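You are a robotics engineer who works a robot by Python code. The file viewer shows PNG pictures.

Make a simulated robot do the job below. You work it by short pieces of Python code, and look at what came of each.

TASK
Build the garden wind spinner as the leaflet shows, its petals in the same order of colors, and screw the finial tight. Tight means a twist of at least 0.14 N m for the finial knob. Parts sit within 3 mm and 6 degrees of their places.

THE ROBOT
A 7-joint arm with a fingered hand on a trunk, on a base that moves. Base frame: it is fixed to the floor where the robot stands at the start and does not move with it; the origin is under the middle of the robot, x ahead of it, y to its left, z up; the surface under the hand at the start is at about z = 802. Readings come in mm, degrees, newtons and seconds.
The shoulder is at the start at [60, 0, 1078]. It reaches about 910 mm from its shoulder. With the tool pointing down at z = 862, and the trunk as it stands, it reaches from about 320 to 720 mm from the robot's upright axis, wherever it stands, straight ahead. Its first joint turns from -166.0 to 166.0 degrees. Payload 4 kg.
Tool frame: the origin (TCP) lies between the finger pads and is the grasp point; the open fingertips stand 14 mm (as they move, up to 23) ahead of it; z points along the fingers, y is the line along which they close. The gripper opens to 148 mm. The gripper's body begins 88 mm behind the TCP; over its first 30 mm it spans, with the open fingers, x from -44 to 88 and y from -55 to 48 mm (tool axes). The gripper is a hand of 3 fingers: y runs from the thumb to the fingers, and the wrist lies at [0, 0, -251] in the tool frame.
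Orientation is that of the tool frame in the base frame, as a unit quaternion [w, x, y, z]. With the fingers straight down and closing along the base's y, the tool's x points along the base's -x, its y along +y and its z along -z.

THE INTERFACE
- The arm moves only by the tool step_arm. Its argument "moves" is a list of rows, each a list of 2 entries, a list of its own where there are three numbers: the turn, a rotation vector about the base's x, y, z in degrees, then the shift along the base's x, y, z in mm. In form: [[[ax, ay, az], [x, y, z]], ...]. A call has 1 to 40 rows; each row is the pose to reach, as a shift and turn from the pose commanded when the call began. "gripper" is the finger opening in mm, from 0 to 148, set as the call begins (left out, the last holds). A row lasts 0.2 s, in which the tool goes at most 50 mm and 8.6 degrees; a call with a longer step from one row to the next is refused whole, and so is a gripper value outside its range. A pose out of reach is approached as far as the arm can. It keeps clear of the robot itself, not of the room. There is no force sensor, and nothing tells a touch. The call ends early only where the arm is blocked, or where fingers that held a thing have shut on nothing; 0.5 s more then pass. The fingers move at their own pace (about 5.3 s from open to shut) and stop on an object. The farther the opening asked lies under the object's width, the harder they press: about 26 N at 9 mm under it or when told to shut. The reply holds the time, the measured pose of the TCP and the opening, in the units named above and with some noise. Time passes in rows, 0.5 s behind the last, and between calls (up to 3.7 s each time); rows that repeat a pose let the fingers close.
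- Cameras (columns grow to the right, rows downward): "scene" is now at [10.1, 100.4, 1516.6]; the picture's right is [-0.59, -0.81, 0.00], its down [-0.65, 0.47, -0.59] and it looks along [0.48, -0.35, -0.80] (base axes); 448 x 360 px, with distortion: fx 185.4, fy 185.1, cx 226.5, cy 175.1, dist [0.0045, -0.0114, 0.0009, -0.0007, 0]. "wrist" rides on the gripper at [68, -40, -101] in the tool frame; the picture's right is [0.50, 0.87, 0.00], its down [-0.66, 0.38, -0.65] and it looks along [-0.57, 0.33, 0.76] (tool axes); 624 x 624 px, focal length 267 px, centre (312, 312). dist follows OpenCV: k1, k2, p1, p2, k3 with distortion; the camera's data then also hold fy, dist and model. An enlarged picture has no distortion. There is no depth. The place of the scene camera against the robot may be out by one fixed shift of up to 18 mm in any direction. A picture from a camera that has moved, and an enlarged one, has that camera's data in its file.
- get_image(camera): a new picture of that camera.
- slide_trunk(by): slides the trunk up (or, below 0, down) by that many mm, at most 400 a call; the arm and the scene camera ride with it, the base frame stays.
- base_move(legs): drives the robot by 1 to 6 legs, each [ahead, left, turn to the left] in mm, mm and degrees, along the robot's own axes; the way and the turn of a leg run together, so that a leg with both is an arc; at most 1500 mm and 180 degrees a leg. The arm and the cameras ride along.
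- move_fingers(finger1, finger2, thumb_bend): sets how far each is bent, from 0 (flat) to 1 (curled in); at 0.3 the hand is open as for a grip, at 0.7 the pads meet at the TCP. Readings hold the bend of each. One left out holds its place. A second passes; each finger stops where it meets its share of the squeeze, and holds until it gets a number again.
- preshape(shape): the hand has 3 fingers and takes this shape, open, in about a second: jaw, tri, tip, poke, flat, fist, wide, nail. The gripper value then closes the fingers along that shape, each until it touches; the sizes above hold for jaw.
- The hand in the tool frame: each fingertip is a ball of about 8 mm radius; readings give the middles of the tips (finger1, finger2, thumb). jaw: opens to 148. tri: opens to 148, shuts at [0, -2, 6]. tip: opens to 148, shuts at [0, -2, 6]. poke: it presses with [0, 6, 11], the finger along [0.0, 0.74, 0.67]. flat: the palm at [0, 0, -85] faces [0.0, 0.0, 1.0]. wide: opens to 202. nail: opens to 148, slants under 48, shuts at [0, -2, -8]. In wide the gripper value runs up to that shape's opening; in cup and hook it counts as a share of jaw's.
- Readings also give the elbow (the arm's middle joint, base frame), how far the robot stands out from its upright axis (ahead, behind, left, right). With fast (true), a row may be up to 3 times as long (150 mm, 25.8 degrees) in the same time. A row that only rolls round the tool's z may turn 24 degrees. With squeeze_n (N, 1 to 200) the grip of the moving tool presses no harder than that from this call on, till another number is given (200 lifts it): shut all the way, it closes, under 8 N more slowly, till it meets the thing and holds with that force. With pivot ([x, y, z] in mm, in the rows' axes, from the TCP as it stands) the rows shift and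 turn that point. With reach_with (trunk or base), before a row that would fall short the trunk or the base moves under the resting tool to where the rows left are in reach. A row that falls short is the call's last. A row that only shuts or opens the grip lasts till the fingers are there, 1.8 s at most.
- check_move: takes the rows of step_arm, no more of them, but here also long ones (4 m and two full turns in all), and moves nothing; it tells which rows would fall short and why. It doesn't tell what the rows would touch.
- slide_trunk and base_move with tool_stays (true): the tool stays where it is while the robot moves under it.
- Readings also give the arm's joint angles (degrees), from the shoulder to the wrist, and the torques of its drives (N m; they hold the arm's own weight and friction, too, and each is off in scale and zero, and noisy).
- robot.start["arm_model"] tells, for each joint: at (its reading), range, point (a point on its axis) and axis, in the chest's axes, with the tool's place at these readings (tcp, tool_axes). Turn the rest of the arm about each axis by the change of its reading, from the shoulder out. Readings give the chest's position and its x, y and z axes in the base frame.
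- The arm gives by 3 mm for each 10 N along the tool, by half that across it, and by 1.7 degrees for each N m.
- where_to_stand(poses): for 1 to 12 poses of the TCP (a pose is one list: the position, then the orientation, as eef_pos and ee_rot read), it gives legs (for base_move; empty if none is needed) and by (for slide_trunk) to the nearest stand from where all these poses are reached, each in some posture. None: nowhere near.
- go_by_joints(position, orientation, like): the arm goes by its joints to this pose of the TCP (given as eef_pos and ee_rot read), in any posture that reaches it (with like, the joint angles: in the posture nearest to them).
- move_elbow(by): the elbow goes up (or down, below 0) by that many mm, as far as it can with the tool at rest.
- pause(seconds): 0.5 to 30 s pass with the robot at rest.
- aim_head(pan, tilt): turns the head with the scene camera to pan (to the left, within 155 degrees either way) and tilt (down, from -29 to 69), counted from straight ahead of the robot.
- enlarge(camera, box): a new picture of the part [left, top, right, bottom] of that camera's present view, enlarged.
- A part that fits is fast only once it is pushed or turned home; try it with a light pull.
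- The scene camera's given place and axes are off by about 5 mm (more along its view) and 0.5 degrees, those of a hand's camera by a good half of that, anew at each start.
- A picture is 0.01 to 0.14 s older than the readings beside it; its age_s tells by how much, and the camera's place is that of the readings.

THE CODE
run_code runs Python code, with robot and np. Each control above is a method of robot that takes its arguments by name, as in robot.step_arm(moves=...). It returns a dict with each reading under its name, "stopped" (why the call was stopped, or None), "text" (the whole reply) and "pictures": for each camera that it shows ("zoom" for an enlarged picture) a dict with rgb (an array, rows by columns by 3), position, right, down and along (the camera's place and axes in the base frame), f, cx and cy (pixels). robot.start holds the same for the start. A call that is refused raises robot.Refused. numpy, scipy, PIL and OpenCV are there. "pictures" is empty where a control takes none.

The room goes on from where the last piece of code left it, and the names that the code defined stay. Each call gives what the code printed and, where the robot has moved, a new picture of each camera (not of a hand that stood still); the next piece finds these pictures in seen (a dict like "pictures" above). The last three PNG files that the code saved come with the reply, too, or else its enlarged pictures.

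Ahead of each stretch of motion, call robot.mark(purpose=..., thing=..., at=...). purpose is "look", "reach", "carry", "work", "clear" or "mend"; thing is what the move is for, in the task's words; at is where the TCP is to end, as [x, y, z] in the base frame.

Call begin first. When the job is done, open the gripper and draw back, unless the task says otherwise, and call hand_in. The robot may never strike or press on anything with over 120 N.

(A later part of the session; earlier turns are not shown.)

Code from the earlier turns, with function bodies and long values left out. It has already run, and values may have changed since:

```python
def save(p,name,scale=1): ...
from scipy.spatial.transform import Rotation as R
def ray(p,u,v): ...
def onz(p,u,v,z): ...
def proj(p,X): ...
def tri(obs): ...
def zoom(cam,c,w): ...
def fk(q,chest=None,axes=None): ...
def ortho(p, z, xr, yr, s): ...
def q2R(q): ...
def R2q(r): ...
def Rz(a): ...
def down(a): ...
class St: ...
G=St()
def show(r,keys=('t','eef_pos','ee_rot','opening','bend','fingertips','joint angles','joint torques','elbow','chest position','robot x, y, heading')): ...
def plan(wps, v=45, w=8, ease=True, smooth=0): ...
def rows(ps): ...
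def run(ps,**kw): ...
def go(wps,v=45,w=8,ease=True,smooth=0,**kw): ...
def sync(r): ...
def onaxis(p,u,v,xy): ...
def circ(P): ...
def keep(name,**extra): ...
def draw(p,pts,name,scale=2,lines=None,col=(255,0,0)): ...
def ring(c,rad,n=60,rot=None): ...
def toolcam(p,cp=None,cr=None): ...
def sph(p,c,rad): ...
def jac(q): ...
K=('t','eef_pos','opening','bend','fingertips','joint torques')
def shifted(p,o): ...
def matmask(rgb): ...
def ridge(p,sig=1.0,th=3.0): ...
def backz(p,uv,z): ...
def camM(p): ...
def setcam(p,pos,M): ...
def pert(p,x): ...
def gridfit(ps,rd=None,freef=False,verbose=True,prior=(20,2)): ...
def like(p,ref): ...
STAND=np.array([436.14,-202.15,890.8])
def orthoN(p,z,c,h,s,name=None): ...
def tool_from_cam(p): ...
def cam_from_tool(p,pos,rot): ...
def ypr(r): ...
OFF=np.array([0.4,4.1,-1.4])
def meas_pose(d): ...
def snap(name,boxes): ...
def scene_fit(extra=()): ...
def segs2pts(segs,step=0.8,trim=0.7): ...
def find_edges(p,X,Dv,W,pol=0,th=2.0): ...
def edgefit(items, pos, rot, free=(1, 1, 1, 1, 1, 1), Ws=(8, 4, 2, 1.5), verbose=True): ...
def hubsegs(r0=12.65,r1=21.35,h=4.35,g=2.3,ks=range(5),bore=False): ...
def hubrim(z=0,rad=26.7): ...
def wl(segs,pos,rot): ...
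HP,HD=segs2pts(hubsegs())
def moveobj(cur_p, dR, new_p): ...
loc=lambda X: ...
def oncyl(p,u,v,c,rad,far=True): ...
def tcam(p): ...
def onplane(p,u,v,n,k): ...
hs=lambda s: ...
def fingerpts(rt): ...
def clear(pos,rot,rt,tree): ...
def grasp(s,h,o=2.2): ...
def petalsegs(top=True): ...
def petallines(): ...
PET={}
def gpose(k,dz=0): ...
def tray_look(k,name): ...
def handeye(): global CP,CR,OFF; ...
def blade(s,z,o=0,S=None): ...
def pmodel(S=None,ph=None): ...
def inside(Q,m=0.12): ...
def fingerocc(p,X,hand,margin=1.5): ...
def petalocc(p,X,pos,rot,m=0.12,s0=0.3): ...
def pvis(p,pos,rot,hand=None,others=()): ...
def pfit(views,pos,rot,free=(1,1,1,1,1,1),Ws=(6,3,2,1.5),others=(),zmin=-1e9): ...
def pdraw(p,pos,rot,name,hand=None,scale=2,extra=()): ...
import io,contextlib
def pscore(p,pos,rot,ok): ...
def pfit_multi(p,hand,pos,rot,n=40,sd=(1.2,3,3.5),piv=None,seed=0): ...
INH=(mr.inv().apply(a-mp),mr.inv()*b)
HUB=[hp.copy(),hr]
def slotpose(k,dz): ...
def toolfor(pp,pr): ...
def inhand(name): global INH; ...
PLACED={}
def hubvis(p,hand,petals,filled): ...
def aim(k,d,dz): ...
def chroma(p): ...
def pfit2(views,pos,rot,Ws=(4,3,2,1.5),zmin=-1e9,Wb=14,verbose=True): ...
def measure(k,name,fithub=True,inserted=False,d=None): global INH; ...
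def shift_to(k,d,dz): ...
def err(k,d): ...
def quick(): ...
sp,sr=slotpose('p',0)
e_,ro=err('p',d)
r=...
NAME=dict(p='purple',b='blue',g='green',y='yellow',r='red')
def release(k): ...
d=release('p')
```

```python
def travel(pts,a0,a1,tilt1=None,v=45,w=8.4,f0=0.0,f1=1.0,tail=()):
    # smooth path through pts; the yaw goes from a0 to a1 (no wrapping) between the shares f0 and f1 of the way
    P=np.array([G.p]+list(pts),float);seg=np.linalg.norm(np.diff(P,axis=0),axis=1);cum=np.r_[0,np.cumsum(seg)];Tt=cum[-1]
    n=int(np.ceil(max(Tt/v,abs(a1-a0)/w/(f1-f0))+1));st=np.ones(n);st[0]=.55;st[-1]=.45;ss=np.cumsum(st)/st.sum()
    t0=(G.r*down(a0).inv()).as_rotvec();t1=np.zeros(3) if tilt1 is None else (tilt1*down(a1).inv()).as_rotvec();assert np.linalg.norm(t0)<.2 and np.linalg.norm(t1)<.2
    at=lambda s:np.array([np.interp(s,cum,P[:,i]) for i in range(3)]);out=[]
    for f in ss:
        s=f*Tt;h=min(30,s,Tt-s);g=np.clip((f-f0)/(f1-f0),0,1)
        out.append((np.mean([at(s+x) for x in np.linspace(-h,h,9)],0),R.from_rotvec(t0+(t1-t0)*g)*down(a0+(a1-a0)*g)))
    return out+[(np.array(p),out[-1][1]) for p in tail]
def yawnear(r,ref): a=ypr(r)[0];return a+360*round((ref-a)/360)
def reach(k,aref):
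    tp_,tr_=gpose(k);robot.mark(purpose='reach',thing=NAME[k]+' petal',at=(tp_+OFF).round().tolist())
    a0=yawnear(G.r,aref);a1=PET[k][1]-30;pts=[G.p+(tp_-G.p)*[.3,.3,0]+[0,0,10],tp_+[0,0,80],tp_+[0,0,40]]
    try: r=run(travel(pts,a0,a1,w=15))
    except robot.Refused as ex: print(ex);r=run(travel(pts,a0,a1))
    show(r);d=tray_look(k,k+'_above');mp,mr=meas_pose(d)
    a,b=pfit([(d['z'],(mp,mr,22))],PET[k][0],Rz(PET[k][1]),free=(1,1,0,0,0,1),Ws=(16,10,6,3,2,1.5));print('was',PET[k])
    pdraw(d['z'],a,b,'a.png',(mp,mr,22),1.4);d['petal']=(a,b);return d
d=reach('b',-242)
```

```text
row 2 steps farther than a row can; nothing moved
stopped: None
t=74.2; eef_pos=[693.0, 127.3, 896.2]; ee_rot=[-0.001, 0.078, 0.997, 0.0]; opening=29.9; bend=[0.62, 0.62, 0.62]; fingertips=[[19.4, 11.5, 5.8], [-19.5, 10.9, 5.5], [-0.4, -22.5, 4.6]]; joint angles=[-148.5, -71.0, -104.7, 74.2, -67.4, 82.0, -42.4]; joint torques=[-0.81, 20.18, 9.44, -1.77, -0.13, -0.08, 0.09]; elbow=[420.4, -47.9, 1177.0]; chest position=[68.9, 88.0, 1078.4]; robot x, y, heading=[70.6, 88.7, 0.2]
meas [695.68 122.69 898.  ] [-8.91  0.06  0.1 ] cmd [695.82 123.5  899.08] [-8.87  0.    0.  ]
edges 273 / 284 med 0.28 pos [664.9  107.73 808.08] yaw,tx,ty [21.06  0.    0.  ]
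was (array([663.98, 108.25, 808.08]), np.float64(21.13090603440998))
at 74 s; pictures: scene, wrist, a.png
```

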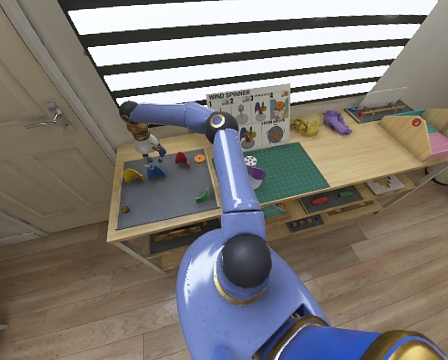

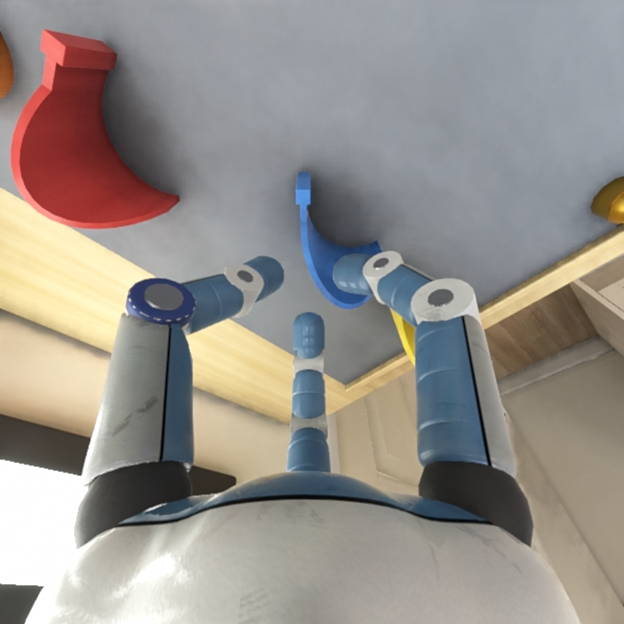

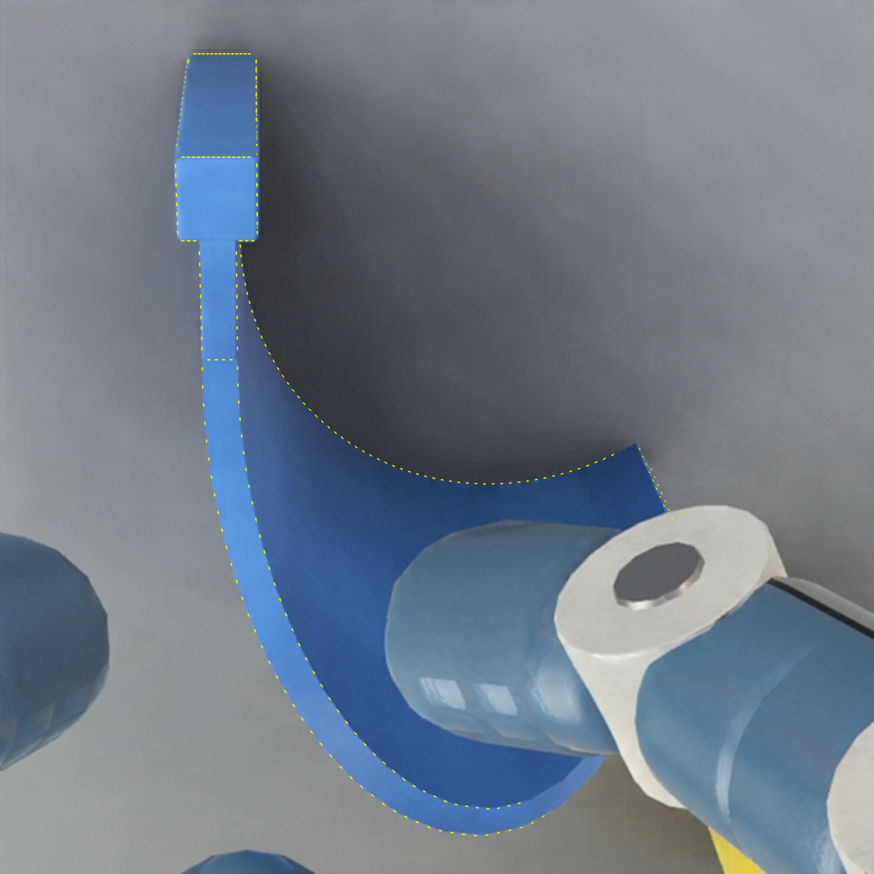

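```python
def pick(k,d):
    global INH
    a,b=d['petal'];PET[k]=(a,b.as_euler('zxy',degrees=True)[0]);mp,mr=meas_pose(d)
    tp_,tr_=gpose(k);tp_=tp_+.6*(G.p-mp)
    r=go([(tp_+[0,0,25],tr_),(tp_,tr_)],v=16)
    r=run([(G.p,G.r)]*5,gripper=0,squeeze_n=12);show(r,K)
    r=go([(G.p+[0,0,50],G.r)],v=22);show(r,K)
    INH=(np.array([29.5,-19.5,50.]),R.from_euler('zxy',[28,-1,179],degrees=True))
    d=keep(k+'_lift');z=tcam(zoom('wrist',(335,275),196));d['z']=z;hand=(np.zeros(3),R.identity(),10)
    a,b=pfit_multi(z,hand,*INH,n=40,sd=(1,2.5,3.5));INH=pfit2([(z,hand)],a,b);pdraw(z,*INH,'a.png',hand,1.5);return d
d=pick('b',d)
```

```text
stopped: None
t=77.8; eef_pos=[693.7, 127.0, 858.0]; opening=1.6; bend=[0.69, 0.71, 0.71]; fingertips=[[7.2, 5.1, 5.8], [-7.1, 2.8, 5.2], [-0.1, -7.5, 4.9]]; joint torques=[-0.65, 20.4, 9.84, -1.76, -0.08, 0.05, 0.04]
stopped: None
t=79.0; eef_pos=[694.7, 126.7, 907.6]; opening=1.6; bend=[0.69, 0.71, 0.71]; fingertips=[[8.9, 5.2, 6.3], [-6.2, 4.3, 5.3], [-0.1, -7.5, 4.9]]; joint torques=[-1.0, 20.41, 9.94, -2.0, 0.0, 0.09, 0.0]
tries 1 score 203 / 225
edges 221 / 222 med 0.24 pos [ 26.22 -19.16  51.69] yaw,tx,ty [ 29.36  -0.94 176.11]
petal n 221 med 0.22 [ 26.19 -19.14  51.71] [ 29.37  -0.91 176.09]
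at 79 s; pictures: scene, wrist, a.png
```

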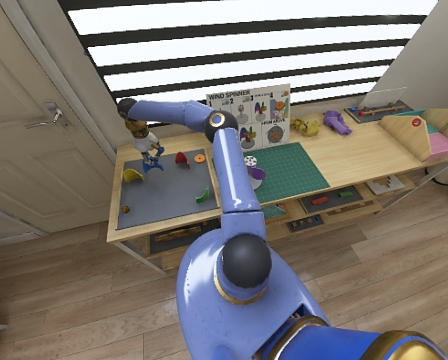

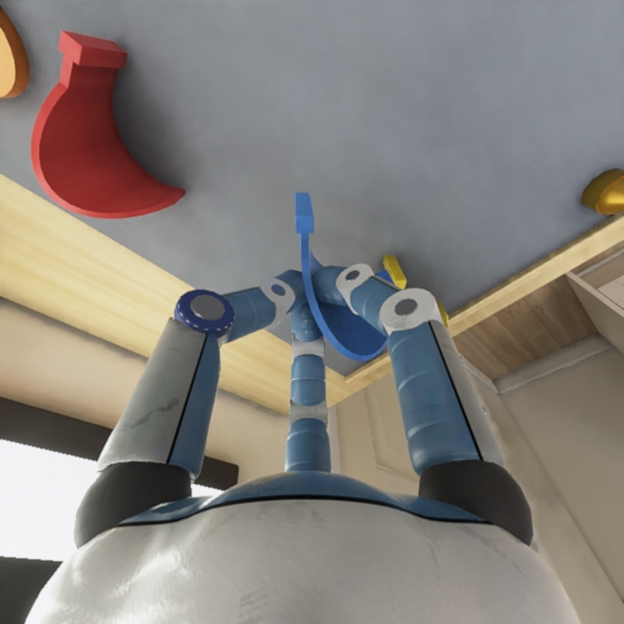

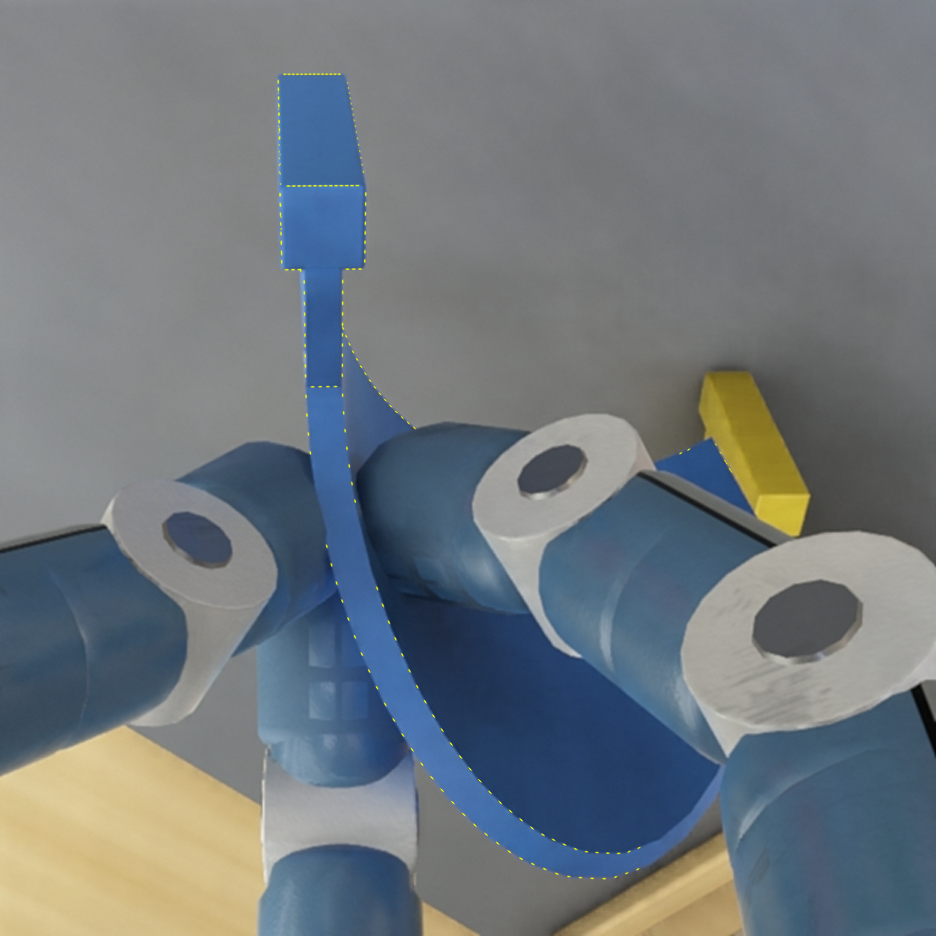

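```python
def carry(k,a1ref):
    fin_=toolfor(*slotpose(k,-40));robot.mark(purpose='carry',thing=NAME[k]+' petal',at=(fin_[0]+OFF).round().tolist())
    tp_,tr_=toolfor(*slotpose(k,3.5));a0=yawnear(G.r,PET[k][1]-30);a1=yawnear(tr_,a1ref)
    dv=(tp_-G.p)*[1,1,0];dv/=np.linalg.norm(dv)
    ps=travel([G.p+dv*20+[0,0,55],tp_-dv*50+[0,0,45],tp_+[0,0,40],tp_+[0,0,10]],a0,a1,tr_,v=42,f0=.08,f1=.93,tail=[tp_+[0,0,3],tp_])
    c=robot.check_move(moves=rows(ps));print(c['text'].split('\n')[0]);assert 'every row is in reach' in c['text']
    r=run(ps);show(r);return measure(k,k+'_hover')
d=carry('b',46)
```

```text
every row is in reach
stopped: None
t=82.2; eef_pos=[445.1, -149.0, 989.6]; ee_rot=[-0.034, -0.389, 0.921, -0.008]; opening=2.4; bend=[0.69, 0.71, 0.7]; fingertips=[[8.9, 5.2, 6.3], [-6.2, 4.3, 5.3], [-0.1, -7.5, 4.9]]; joint angles=[-86.0, -65.9, -79.8, 111.7, -65.1, 93.9, -115.9]; joint torques=[-0.62, 14.34, 10.32, -1.76, -0.12, 0.09, 0.08]; elbow=[142.4, -219.0, 1222.3]; chest position=[68.8, 87.9, 1078.9]; robot x, y, heading=[70.6, 88.7, 0.2]
grid n 2960 med px 0.074 [ 0.54  0.07 -1.19  0.01  0.04  0.06]
tool [ 447.34 -152.96  989.47] [45.79 -2.35  3.26] cmd [ 447.39 -151.7   989.31] [45.8  -2.17  3.38]
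tries 1 score 188 / 222
edges 219 / 220 med 0.25 pos [ 442.3  -188.26  940.15] yaw,tx,ty [78.15 -1.35 -0.97]
petal n 305 med 0.23 [ 442.3  -188.2   940.12] [78.17 -1.28 -0.96]
slip [-0.86 -2.4  -0.75] [ 1.56  0.28 -2.85]
edges 138 / 144 med 0.55 pos [ 435.62 -202.16  935.7 ] yaw,tx,ty [3.17 0.   0.  ]
>> root in slot frame [-1.8  -2.88  4.42] rot [-1.23  1.02  2.99]
at 82 s; pictures: scene, wrist, a.png
```

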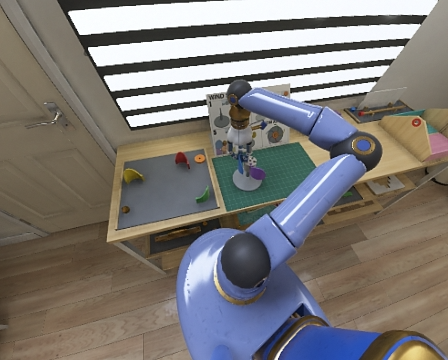

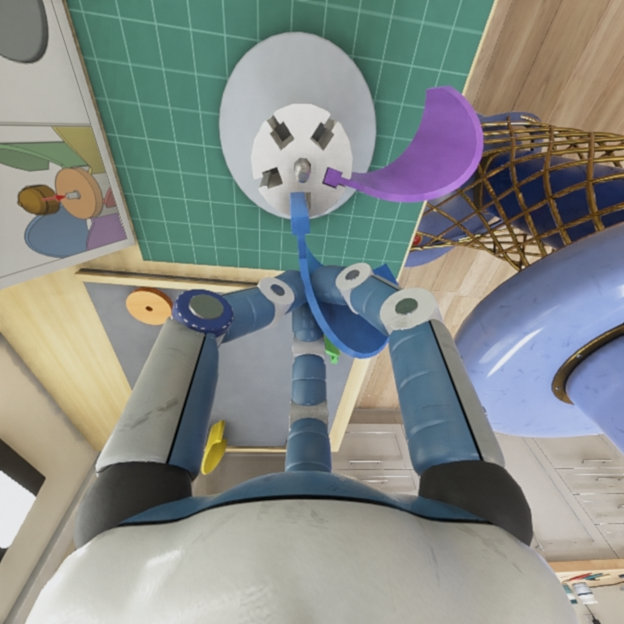

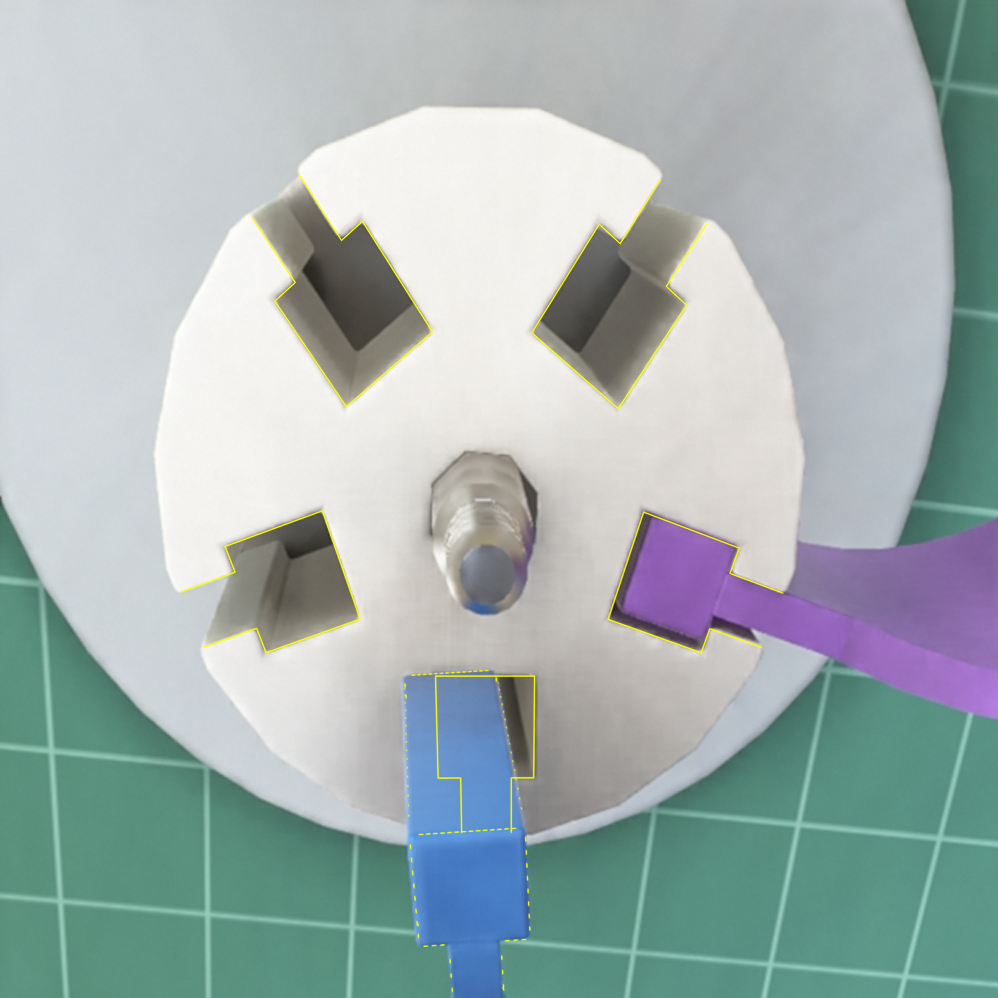

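```python
def align_start(k,d,tol=.32,n=4):
    for i in range(n):
        e_,ro=err(k,d)
        if max(abs(e_[:2]))<tol and max(abs(ro))<1.0 and e_[2]<3: break
        if max(abs(ro))>.7: r=go([aim(k,d,1.5)],v=2.5,w=2,ease=False)
        else: r=go([shift_to(k,d,1.3)],v=2.5,ease=False)
        with contextlib.redirect_stdout(io.StringIO()): d=measure(k,k+'_al')
        print('align',*err(k,d),d['T'][0]-G.p)
    e_,ro=err(k,d)
    if max(abs(e_[:2]))<tol and max(abs(ro))<1.0:
        r=go([shift_to(k,d,-2.5)],v=2,ease=False);show(r,K);d=measure(k,k+'_in1',inserted=True)
    return d
d=align_start('b',d)
```

```text
align [-0.48  0.44  1.16] [ 0.33  0.05 -0.04] [-0.35 -1.63  0.01]
align [-0.54  0.11  1.34] [-0.    0.22  0.23] [-0.94 -1.82 -0.35]
align [1.37 0.39 0.62] [ 0.94 -0.38  0.06] [-0.28 -1.14 -0.24]
align [-0.12 -0.35  1.63] [-0.14  0.18  0.13] [-0.11 -1.18 -0.22]
at 85 s; pictures: scene, wrist, a.png
```

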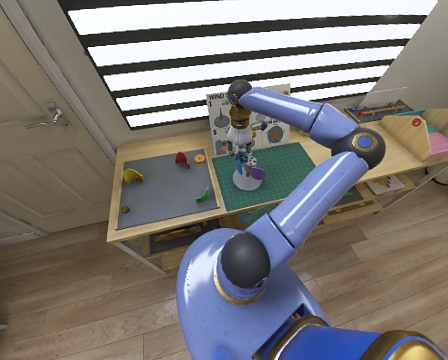

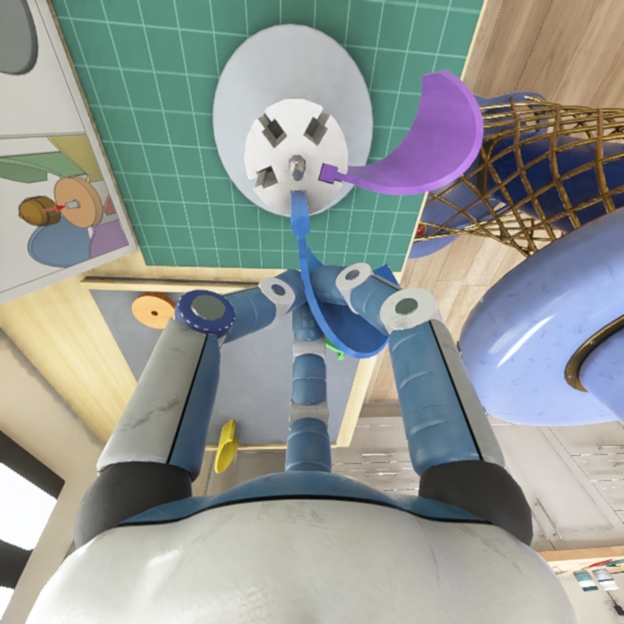

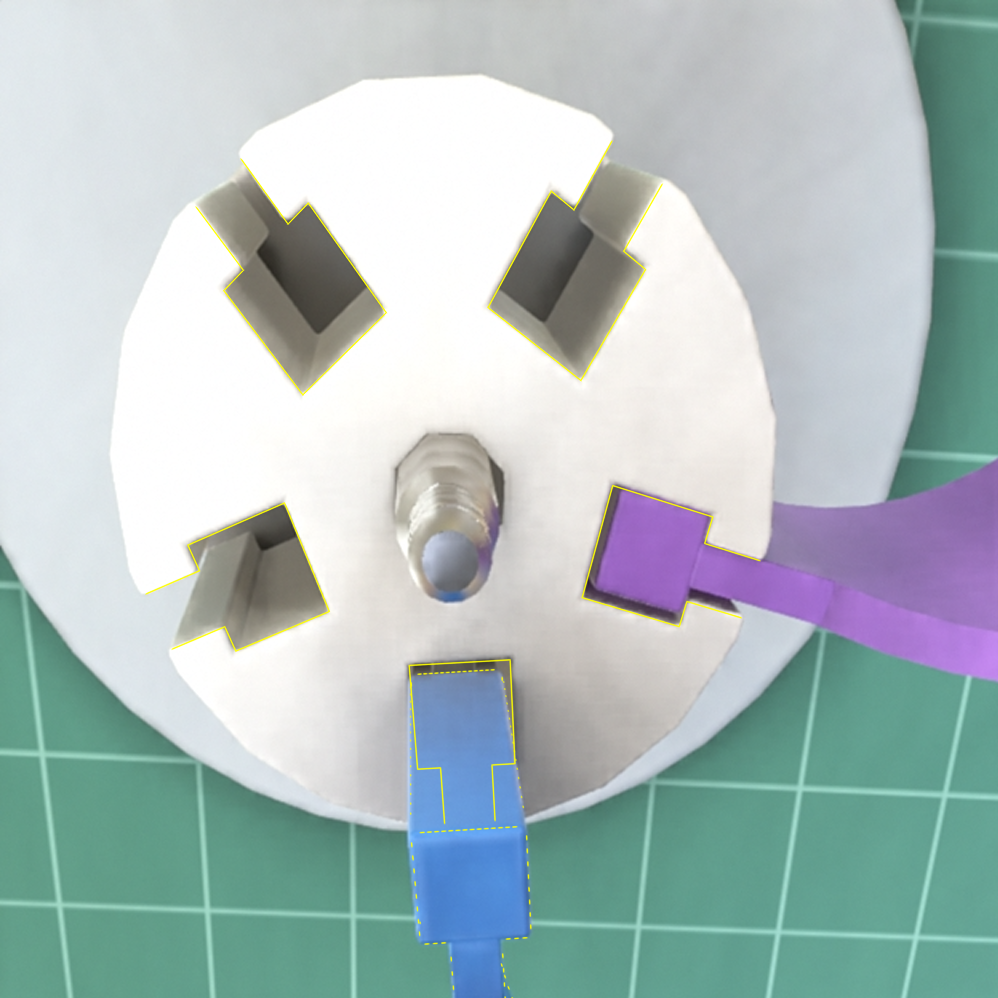

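```python
p_,r_=shift_to('b',d,-2.3);p_=p_+[0.13,0.1,0]
r=go([(p_,r_)],v=1.5,ease=False);show(r,K);d=measure('b','b_in1',inserted=True)
```

```text
stopped: None
t=86.3; eef_pos=[444.4, -147.4, 981.5]; opening=1.5; bend=[0.69, 0.7, 0.7]; fingertips=[[8.9, 5.2, 6.3], [-6.2, 4.3, 5.3], [0.5, -7.5, 4.7]]; joint torques=[-0.85, 13.26, 9.7, -2.27, -0.13, -0.02, 0.01]
grid n 2872 med px 0.071 [ 0.33  0.21 -0.15 -0.01 -0.02 -0.03]
tool [ 447.   -151.65  983.94] [42.96 -1.29  3.54] cmd [ 447.7  -150.44  983.9 ] [42.8  -1.27  3.56]
edges 206 / 206 med 0.34 pos [ 439.97 -185.99  934.1 ] yaw,tx,ty [75.44 -0.62 -0.57]
petal n 276 med 0.28 [ 440.06 -186.    934.17] [75.55 -0.6  -0.61]
slip [-0.07 -0.6  -0.54] [ 0.63 -0.07 -0.25]
edges 128 / 132 med 0.5 pos [ 435.61 -202.11  935.7 ] yaw,tx,ty [3.09 0.   0.  ]
>> root in slot frame [-0.28 -0.15 -1.53] rot [-0.74  0.43  0.46]
at 86 s; pictures: scene, wrist, a.png
```

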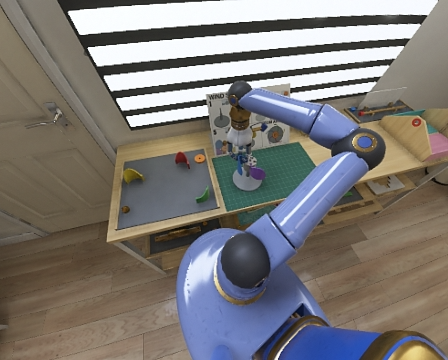

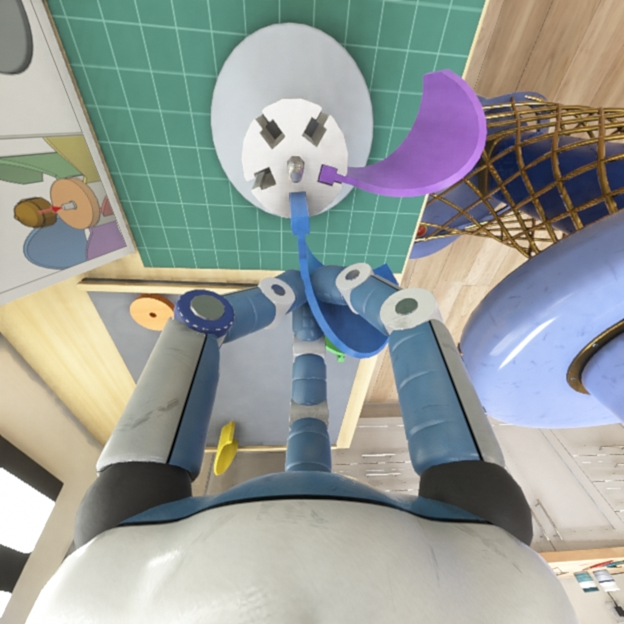

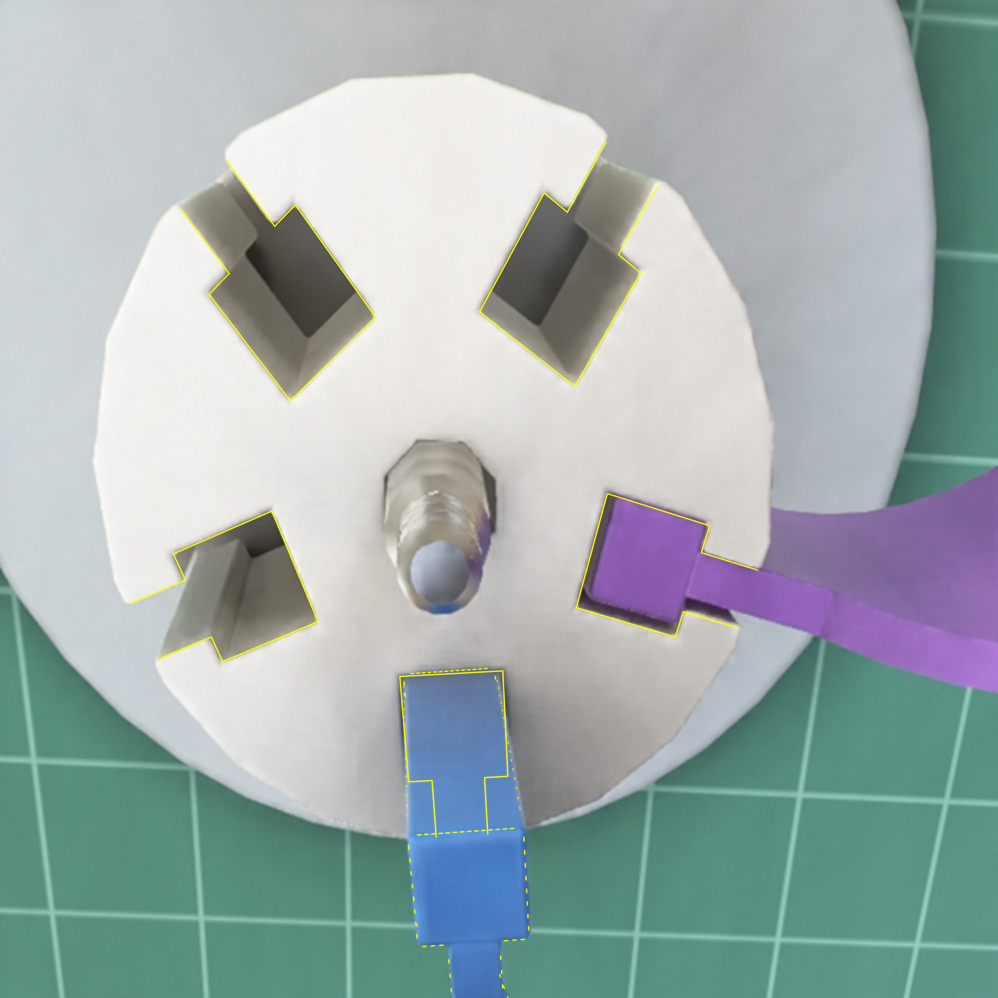

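```python
def slide(k,d):
    e_,ro=err(k,d)
    for goal,v in ((-7,3),(-41,7)):
        if e_[2]<-3.5 and goal==-7: continue
        r=go([(G.p+[0,0,goal-e_[2]],G.r)],v=v,ease=goal<-10);d=measure(k,k+'_in',inserted=True,fithub=len(PLACED)<4);e_,ro=err(k,d)
        if e_[2]>goal+2.2: print('NOT FOLLOWING');break
    show(r,K);return d
d=slide('b',d)
```

```text
grid n 2886 med px 0.072 [-0.73 -0.76  0.07 -0.04 -0.07 -0.07]
tool [ 447.36 -151.92  978.49] [42.98 -1.26  3.53] cmd [ 447.7  -150.44  978.43] [42.8  -1.27  3.56]
edges 198 / 200 med 0.34 pos [ 440.14 -186.26  928.91] yaw,tx,ty [75.06 -0.87 -0.68]
petal n 268 med 0.3 [ 440.19 -186.34  929.03] [75.11 -0.9  -0.72]
slip [ 0.27  0.11 -0.3 ] [0.27 0.13 0.48]
edges 131 / 132 med 0.52 pos [ 435.6  -202.11  935.7 ] yaw,tx,ty [3.12 0.   0.  ]
>> root in slot frame [-0.58 -0.38 -6.67] rot [-0.92  0.68 -0.02]
grid n 2914 med px 0.048 [-0.    0.2  -0.4  -0.03  0.    0.04]
tool [ 447.23 -151.1   944.74] [42.98 -1.3   3.53] cmd [ 447.7  -150.44  944.1 ] [42.8  -1.27  3.56]
edges 114 / 116 med 0.16 pos [ 439.93 -186.52  896.2 ] yaw,tx,ty [75.31 -2.35 -0.38]
petal n 113 med 0.15 [ 439.93 -186.54  896.22] [75.31 -2.34 -0.39]
slip [ 0.82 -0.61 -0.89] [ 0.81  1.21 -0.1 ]
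edges 127 / 132 med 0.43 pos [ 435.82 -201.59  935.7 ] yaw,tx,ty [3.31 0.   0.  ]
>> root in slot frame [ -1.4   -0.16 -39.48] rot [-0.97  2.16 -0.01]
stopped: None
t=88.9; eef_pos=[444.5, -147.4, 943.3]; opening=1.4; bend=[0.69, 0.7, 0.71]; fingertips=[[8.9, 5.2, 6.3], [-6.2, 4.3, 5.3], [0.5, -7.5, 4.7]]; joint torques=[-0.4, 14.14, 9.21, -1.68, -0.17, 0.23, 0.08]
at 89 s; pictures: scene, wrist, a.png
```

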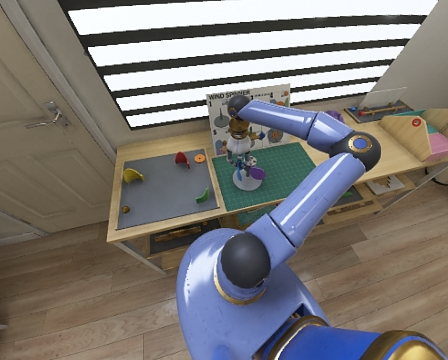

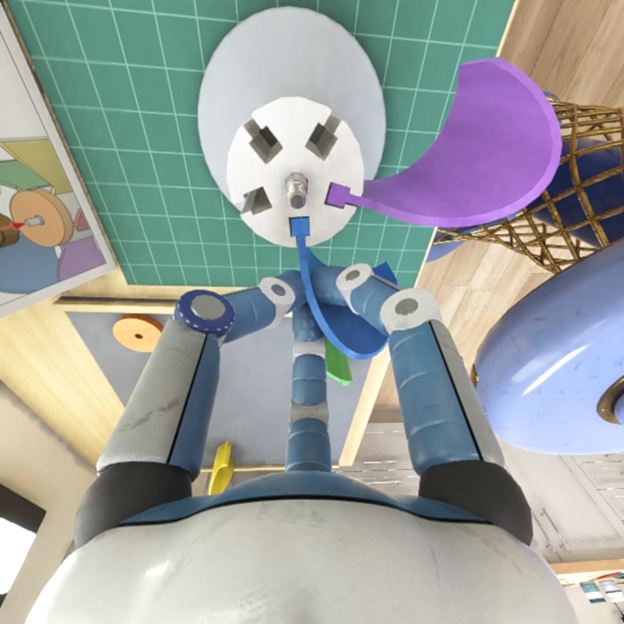

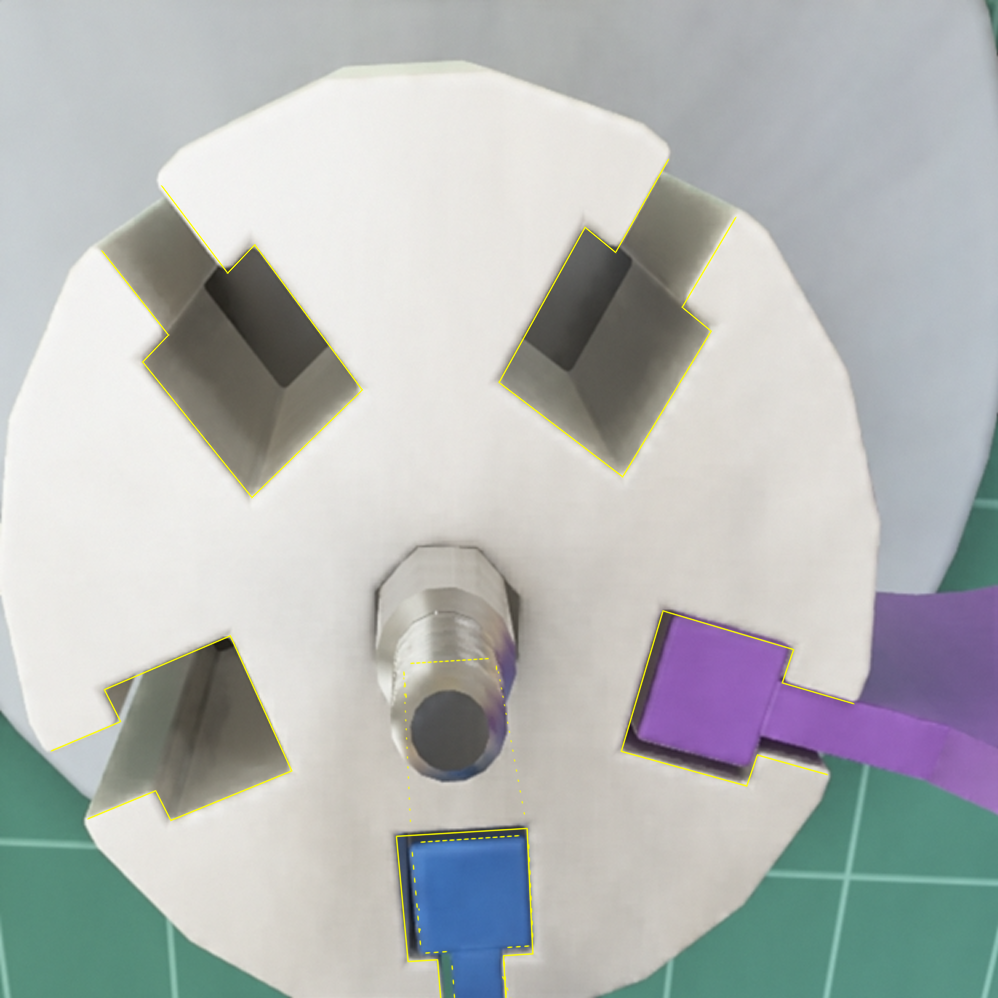

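```python
d=release('b')
def reach(k,aref):
    tp_,tr_=gpose(k);robot.mark(purpose='reach',thing=NAME[k]+' petal',at=(tp_+OFF).round().tolist())
    a0=yawnear(G.r,aref);a1=PET[k][1]-30
    dv=(tp_-G.p)*[1,1,0];l=np.linalg.norm(dv);dv/=l
    s=max([x for x in np.arange(0,l,5) if np.linalg.norm((G.p+dv*x-STAND)[:2])<110]+[20])
    pts=[np.r_[(G.p+dv*20)[:2],1010],np.r_[(G.p+dv*(s+5))[:2],1010],tp_+[0,0,75],tp_+[0,0,40]]
    ps=travel(pts,a0,a1);c=robot.check_move(moves=rows(ps));print(c['text'].split('\n')[0]);assert 'every row is in reach' in c['text']
    r=run(ps);show(r);d=tray_look(k,k+'_above');mp,mr=meas_pose(d)
    a,b=pfit([(d['z'],(mp,mr,22))],PET[k][0],Rz(PET[k][1]),free=(1,1,0,0,0,1),Ws=(16,10,6,3,2,1.5));print('was',PET[k])
    pdraw(d['z'],a,b,'c.png',(mp,mr,22),1.2);d['petal']=(a,b);return d
d=reach('g',43)
```

```text
stopped: None
t=91.8; eef_pos=[444.2, -146.8, 1000.0]; opening=30.7; bend=[0.62, 0.62, 0.61]; fingertips=[[20.2, 11.8, 5.6], [-20.8, 11.4, 6.3], [0.4, -22.8, 6.2]]; joint torques=[-0.65, 14.01, 9.95, -1.97, -0.02, 0.09, 0.12]
grid n 2476 med px 0.068 [ 0.41 -0.09 -0.79 -0.03 -0.01  0.03]
tool [ 446.66 -151.37 1001.59] [42.7  -0.09 -0.27] cmd [ 447.7  -150.44 1002.1 ] [42.8  0.   0. ]
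edges 129 / 132 med 0.41 pos [ 435.6  -201.64  935.7 ] yaw,tx,ty [3.85 0.   0.  ]
edges 171 / 188 med 0.18 pos [ 439.68 -187.17  897.48] yaw,tx,ty [75.58 -1.87 -0.92]
>> root top in slot frame [-0.88  0.51  0.96] rot [-1.36  1.59 -0.28]
would fall short: row 23, 24 (row 23: joint 2, 7 at its end (1 is at the shoulder); short by 3.0 mm and 78.0 degrees; another posture of the arm reaches the last pose; with reach_with the robot looks for a place from which the rows are in reach)
Traceback (most recent call last):
  File "code62", line 13, in <module>
    d=reach('g',43)
  File "code62", line 9, in reach
    ps=travel(pts,a0,a1);c=robot.check_move(moves=rows(ps));print(c['text'].split('\n')[0]);assert 'every row is in reach' in c['text']
                                                                                                   ^^^^^^^^^^^^^^^^^^^^^^^^^^^^^^^^^^^^
AssertionError
at 92 s; pictures: scene, wrist, a.png, b.png
```

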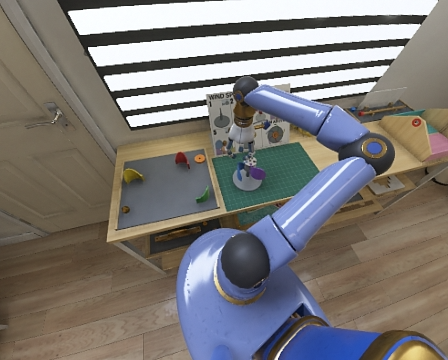

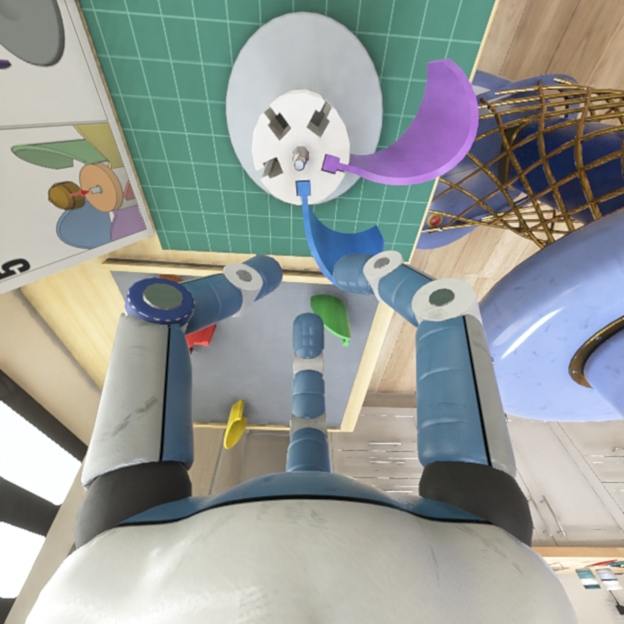

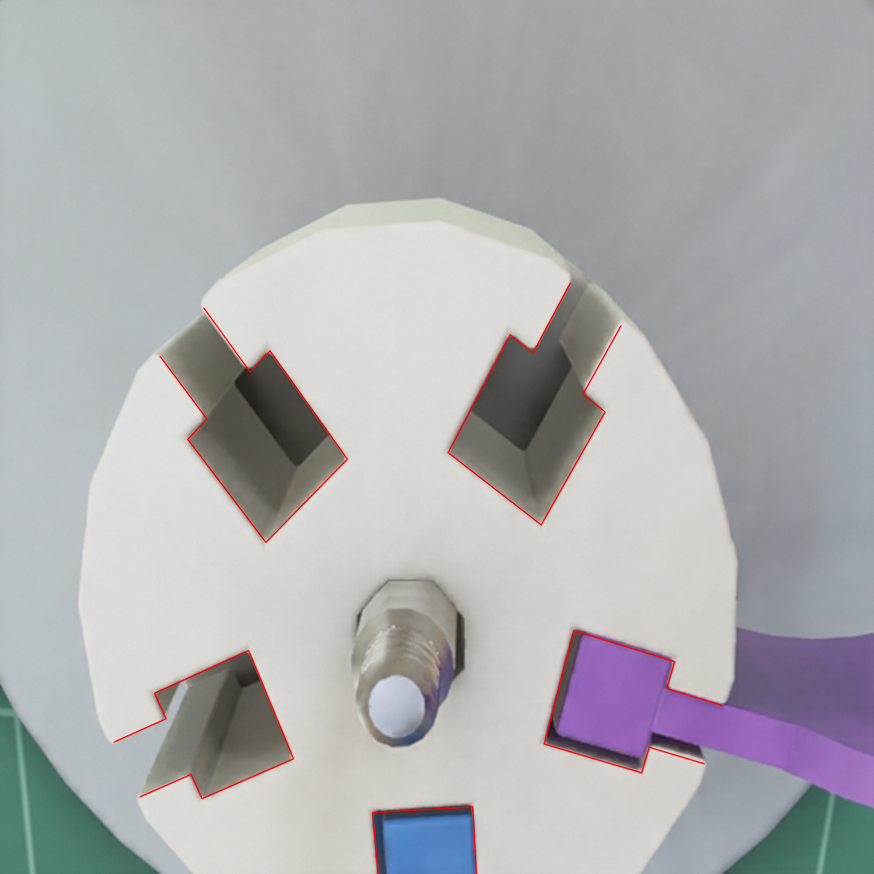

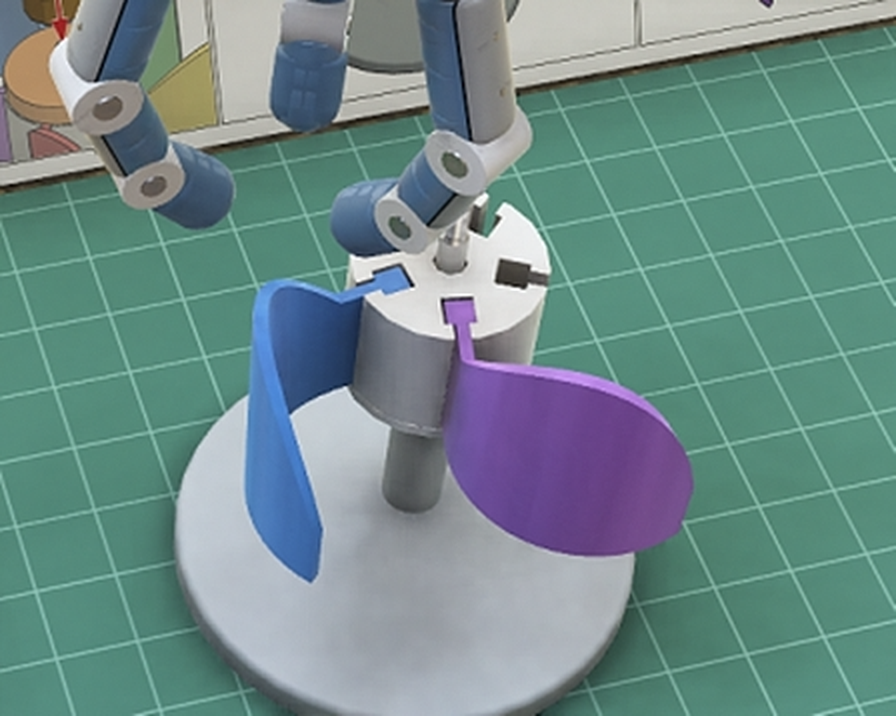

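```python
print(G.last['joint angles'],G.last['elbow'])
tp_,tr_=gpose('g');a0=yawnear(G.r,43);a1=PET['g'][1]-30;print(tp_,a0,a1)
dv=(tp_-G.p)*[1,1,0];dv/=np.linalg.norm(dv)
pts=[np.r_[(G.p+dv*20)[:2],1010],np.r_[(G.p+dv*65)[:2],1010],tp_+[0,0,75],tp_+[0,0,40]]
for f0,f1 in ((0,1),(0,.8),(.2,1),(0,.65)):
    ps=travel(pts,a0,a1,f0=f0,f1=f1,tail=[tp_]);print(f0,f1,len(ps),robot.check_move(moves=rows(ps))['text'].split('\n')[0])
print(robot.check_move(moves=rows(travel(pts,a0,a0,tail=[tp_])))['text'])
def simik(q,ps,chest):
    q=np.array(q,float);out=[]
    for p,r_ in ps:
        for it in range(6):
            P,Rt,pt=fk(q);e=np.r_[(p+OFF-chest-P)/1000,R.from_matrix(r_.as_matrix()@Rt.T).as_rotvec()]
            q=q+np.degrees(np.linalg.pinv(jac(q))@e)
        out.append(np.r_[q,pt[3]+chest])
    return np.array(out)
print(simik(G.last['joint angles'],travel(pts,a0,a1,tail=[tp_]),np.array(G.last['chest position']))[::3])
```

```text
[-82.2, -63.4, -78.7, 112.3, -61.5, 89.4, -115.5] [125.1, -211.0, 1237.1]
[445.28  20.65 859.08] 42.799437010039775 -145.7557501772754
0 1 25 would fall short: row 23, 24, 25 (row 23: joint 2, 7 at its end (1 is at the shoulder); short by 3.0 mm and 78.0 degrees; another posture of the arm reaches the last pose; with reach_with the robot looks for a place from which the rows are in reach)
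0 0.8 31 would fall short: row 23, 24, 25, 26, 27, 28, 29, 30, 31 (row 23: joint 2, 7 at its end (1 is at the shoulder); short by 1.0 mm and 82.0 degrees; another posture of the arm reaches the last pose; with reach_with the robot looks for a place from which the rows are in reach)
0.2 1 31 would fall short: row 29, 30, 31 (row 29: joint 2, 7 at its end (1 is at the shoulder); short by 2.0 mm and 78.0 degrees; another posture of the arm reaches the last pose; with reach_with the robot looks for a place from which the rows are in reach)
0 0.65 37 would fall short: row 23, 24, 25, 26, 27, 28, 29, 30, 31, 32, 33, 34, 35, 36, 37 (row 23: joint 2, 7 at its end (1 is at the shoulder); short by 1.0 mm and 83.0 degrees; another posture of the arm reaches the last pose; with reach_with the robot looks for a place from which the rows are in reach)
every row is in reach
fingertips at the last pose, as now bent (base frame): [[420.0, 19.0, 851.0], [450.0, 46.0, 851.0], [458.0, 7.0, 851.0]]
[[ -82.73  -62.33  -78.98  112.46  -60.41   88.79 -110.69  127.32 -209.3  1241.52]
 [ -82.68  -56.26  -79.85  115.42  -55.42   83.9   -84.4   129.55 -190.95 1271.33]
 [ -82.96  -49.8   -81.73  118.69  -50.69   77.67  -58.83  133.89 -168.49 1300.34]
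 [ -84.13  -43.03  -85.03  122.18  -46.29   70.16  -34.05  142.04 -142.18 1327.29]
 [ -86.99  -35.95  -89.88  125.57  -41.7    61.96  -10.06  155.19 -111.47 1351.62]
 [ -92.3   -28.91  -96.2   128.53  -36.4    54.11   13.27  172.05  -76.87 1371.84]
 [-101.05  -23.54 -105.16  130.97  -31.73   47.15   36.66  191.17  -46.05 1383.88]
 [-112.29  -21.79 -116.74  132.86  -30.33   41.05   61.47  212.52  -29.62 1385.55]
 [-125.72  -27.82 -131.74  134.72  -40.37   32.52   81.85  255.55  -41.33 1365.45]]
at 92 s; pictures: scene, wrist
```

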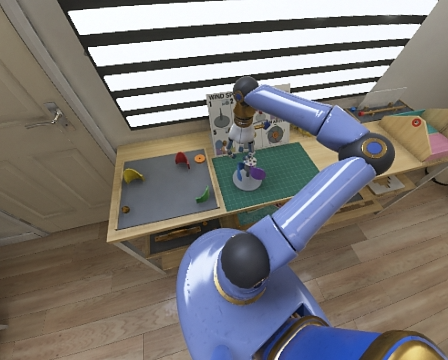

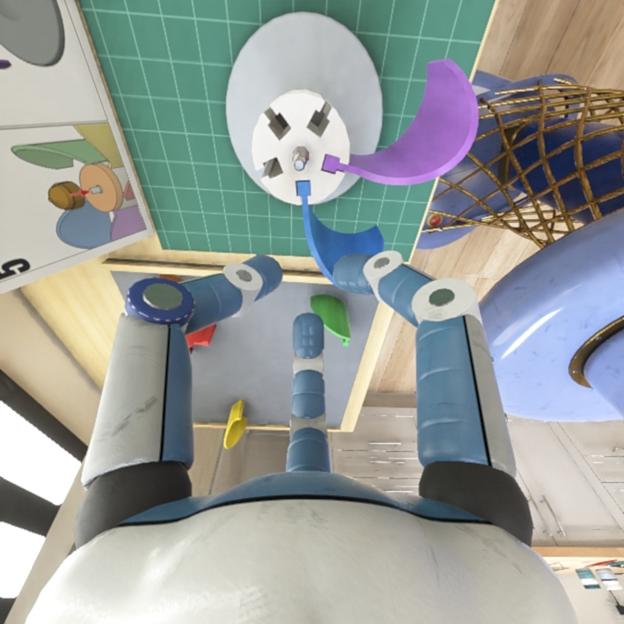

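```python
def rows(ps):
    out=[];prev=np.zeros(3)
    for p,r in ps:
        v=np.degrees((r*G.r.inv()).as_rotvec());n=np.linalg.norm(v)
        if n>1e-6:
            alt=v*(n-360)/n
            if np.linalg.norm(alt-prev)<np.linalg.norm(v-prev): v=alt
        prev=v;out.append([[round(float(x),3) for x in v],[round(float(x),3) for x in p-G.p]])
    return out
d=reach('g',43)
```

```text
every row is in reach
stopped: None
t=97.0; eef_pos=[442.8, 24.0, 896.7]; ee_rot=[0.001, 0.955, 0.295, -0.001]; opening=30.7; bend=[0.62, 0.62, 0.61]; fingertips=[[20.2, 11.8, 5.6], [-20.8, 11.4, 6.3], [0.4, -22.8, 6.2]]; joint angles=[-117.0, -22.3, -122.4, 133.5, -31.4, 38.4, 74.0]; joint torques=[-0.32, 8.34, 3.48, -2.76, -0.12, -0.17, 0.04]; elbow=[222.6, -25.5, 1379.7]; chest position=[68.8, 87.9, 1078.4]; robot x, y, heading=[70.6, 88.7, 0.2]
meas [445.44  20.44 898.49] [-145.7    -0.19    0.06] cmd [445.28  20.65 899.08] [-145.76    0.      0.  ]
edges 271 / 281 med 0.25 pos [458.15  53.97 808.08] yaw,tx,ty [-115.52    0.      0.  ]
was (array([458.11,  53.55, 808.08]), np.float64(-115.75575017727537))
at 97 s; pictures: scene, wrist, c.png
```

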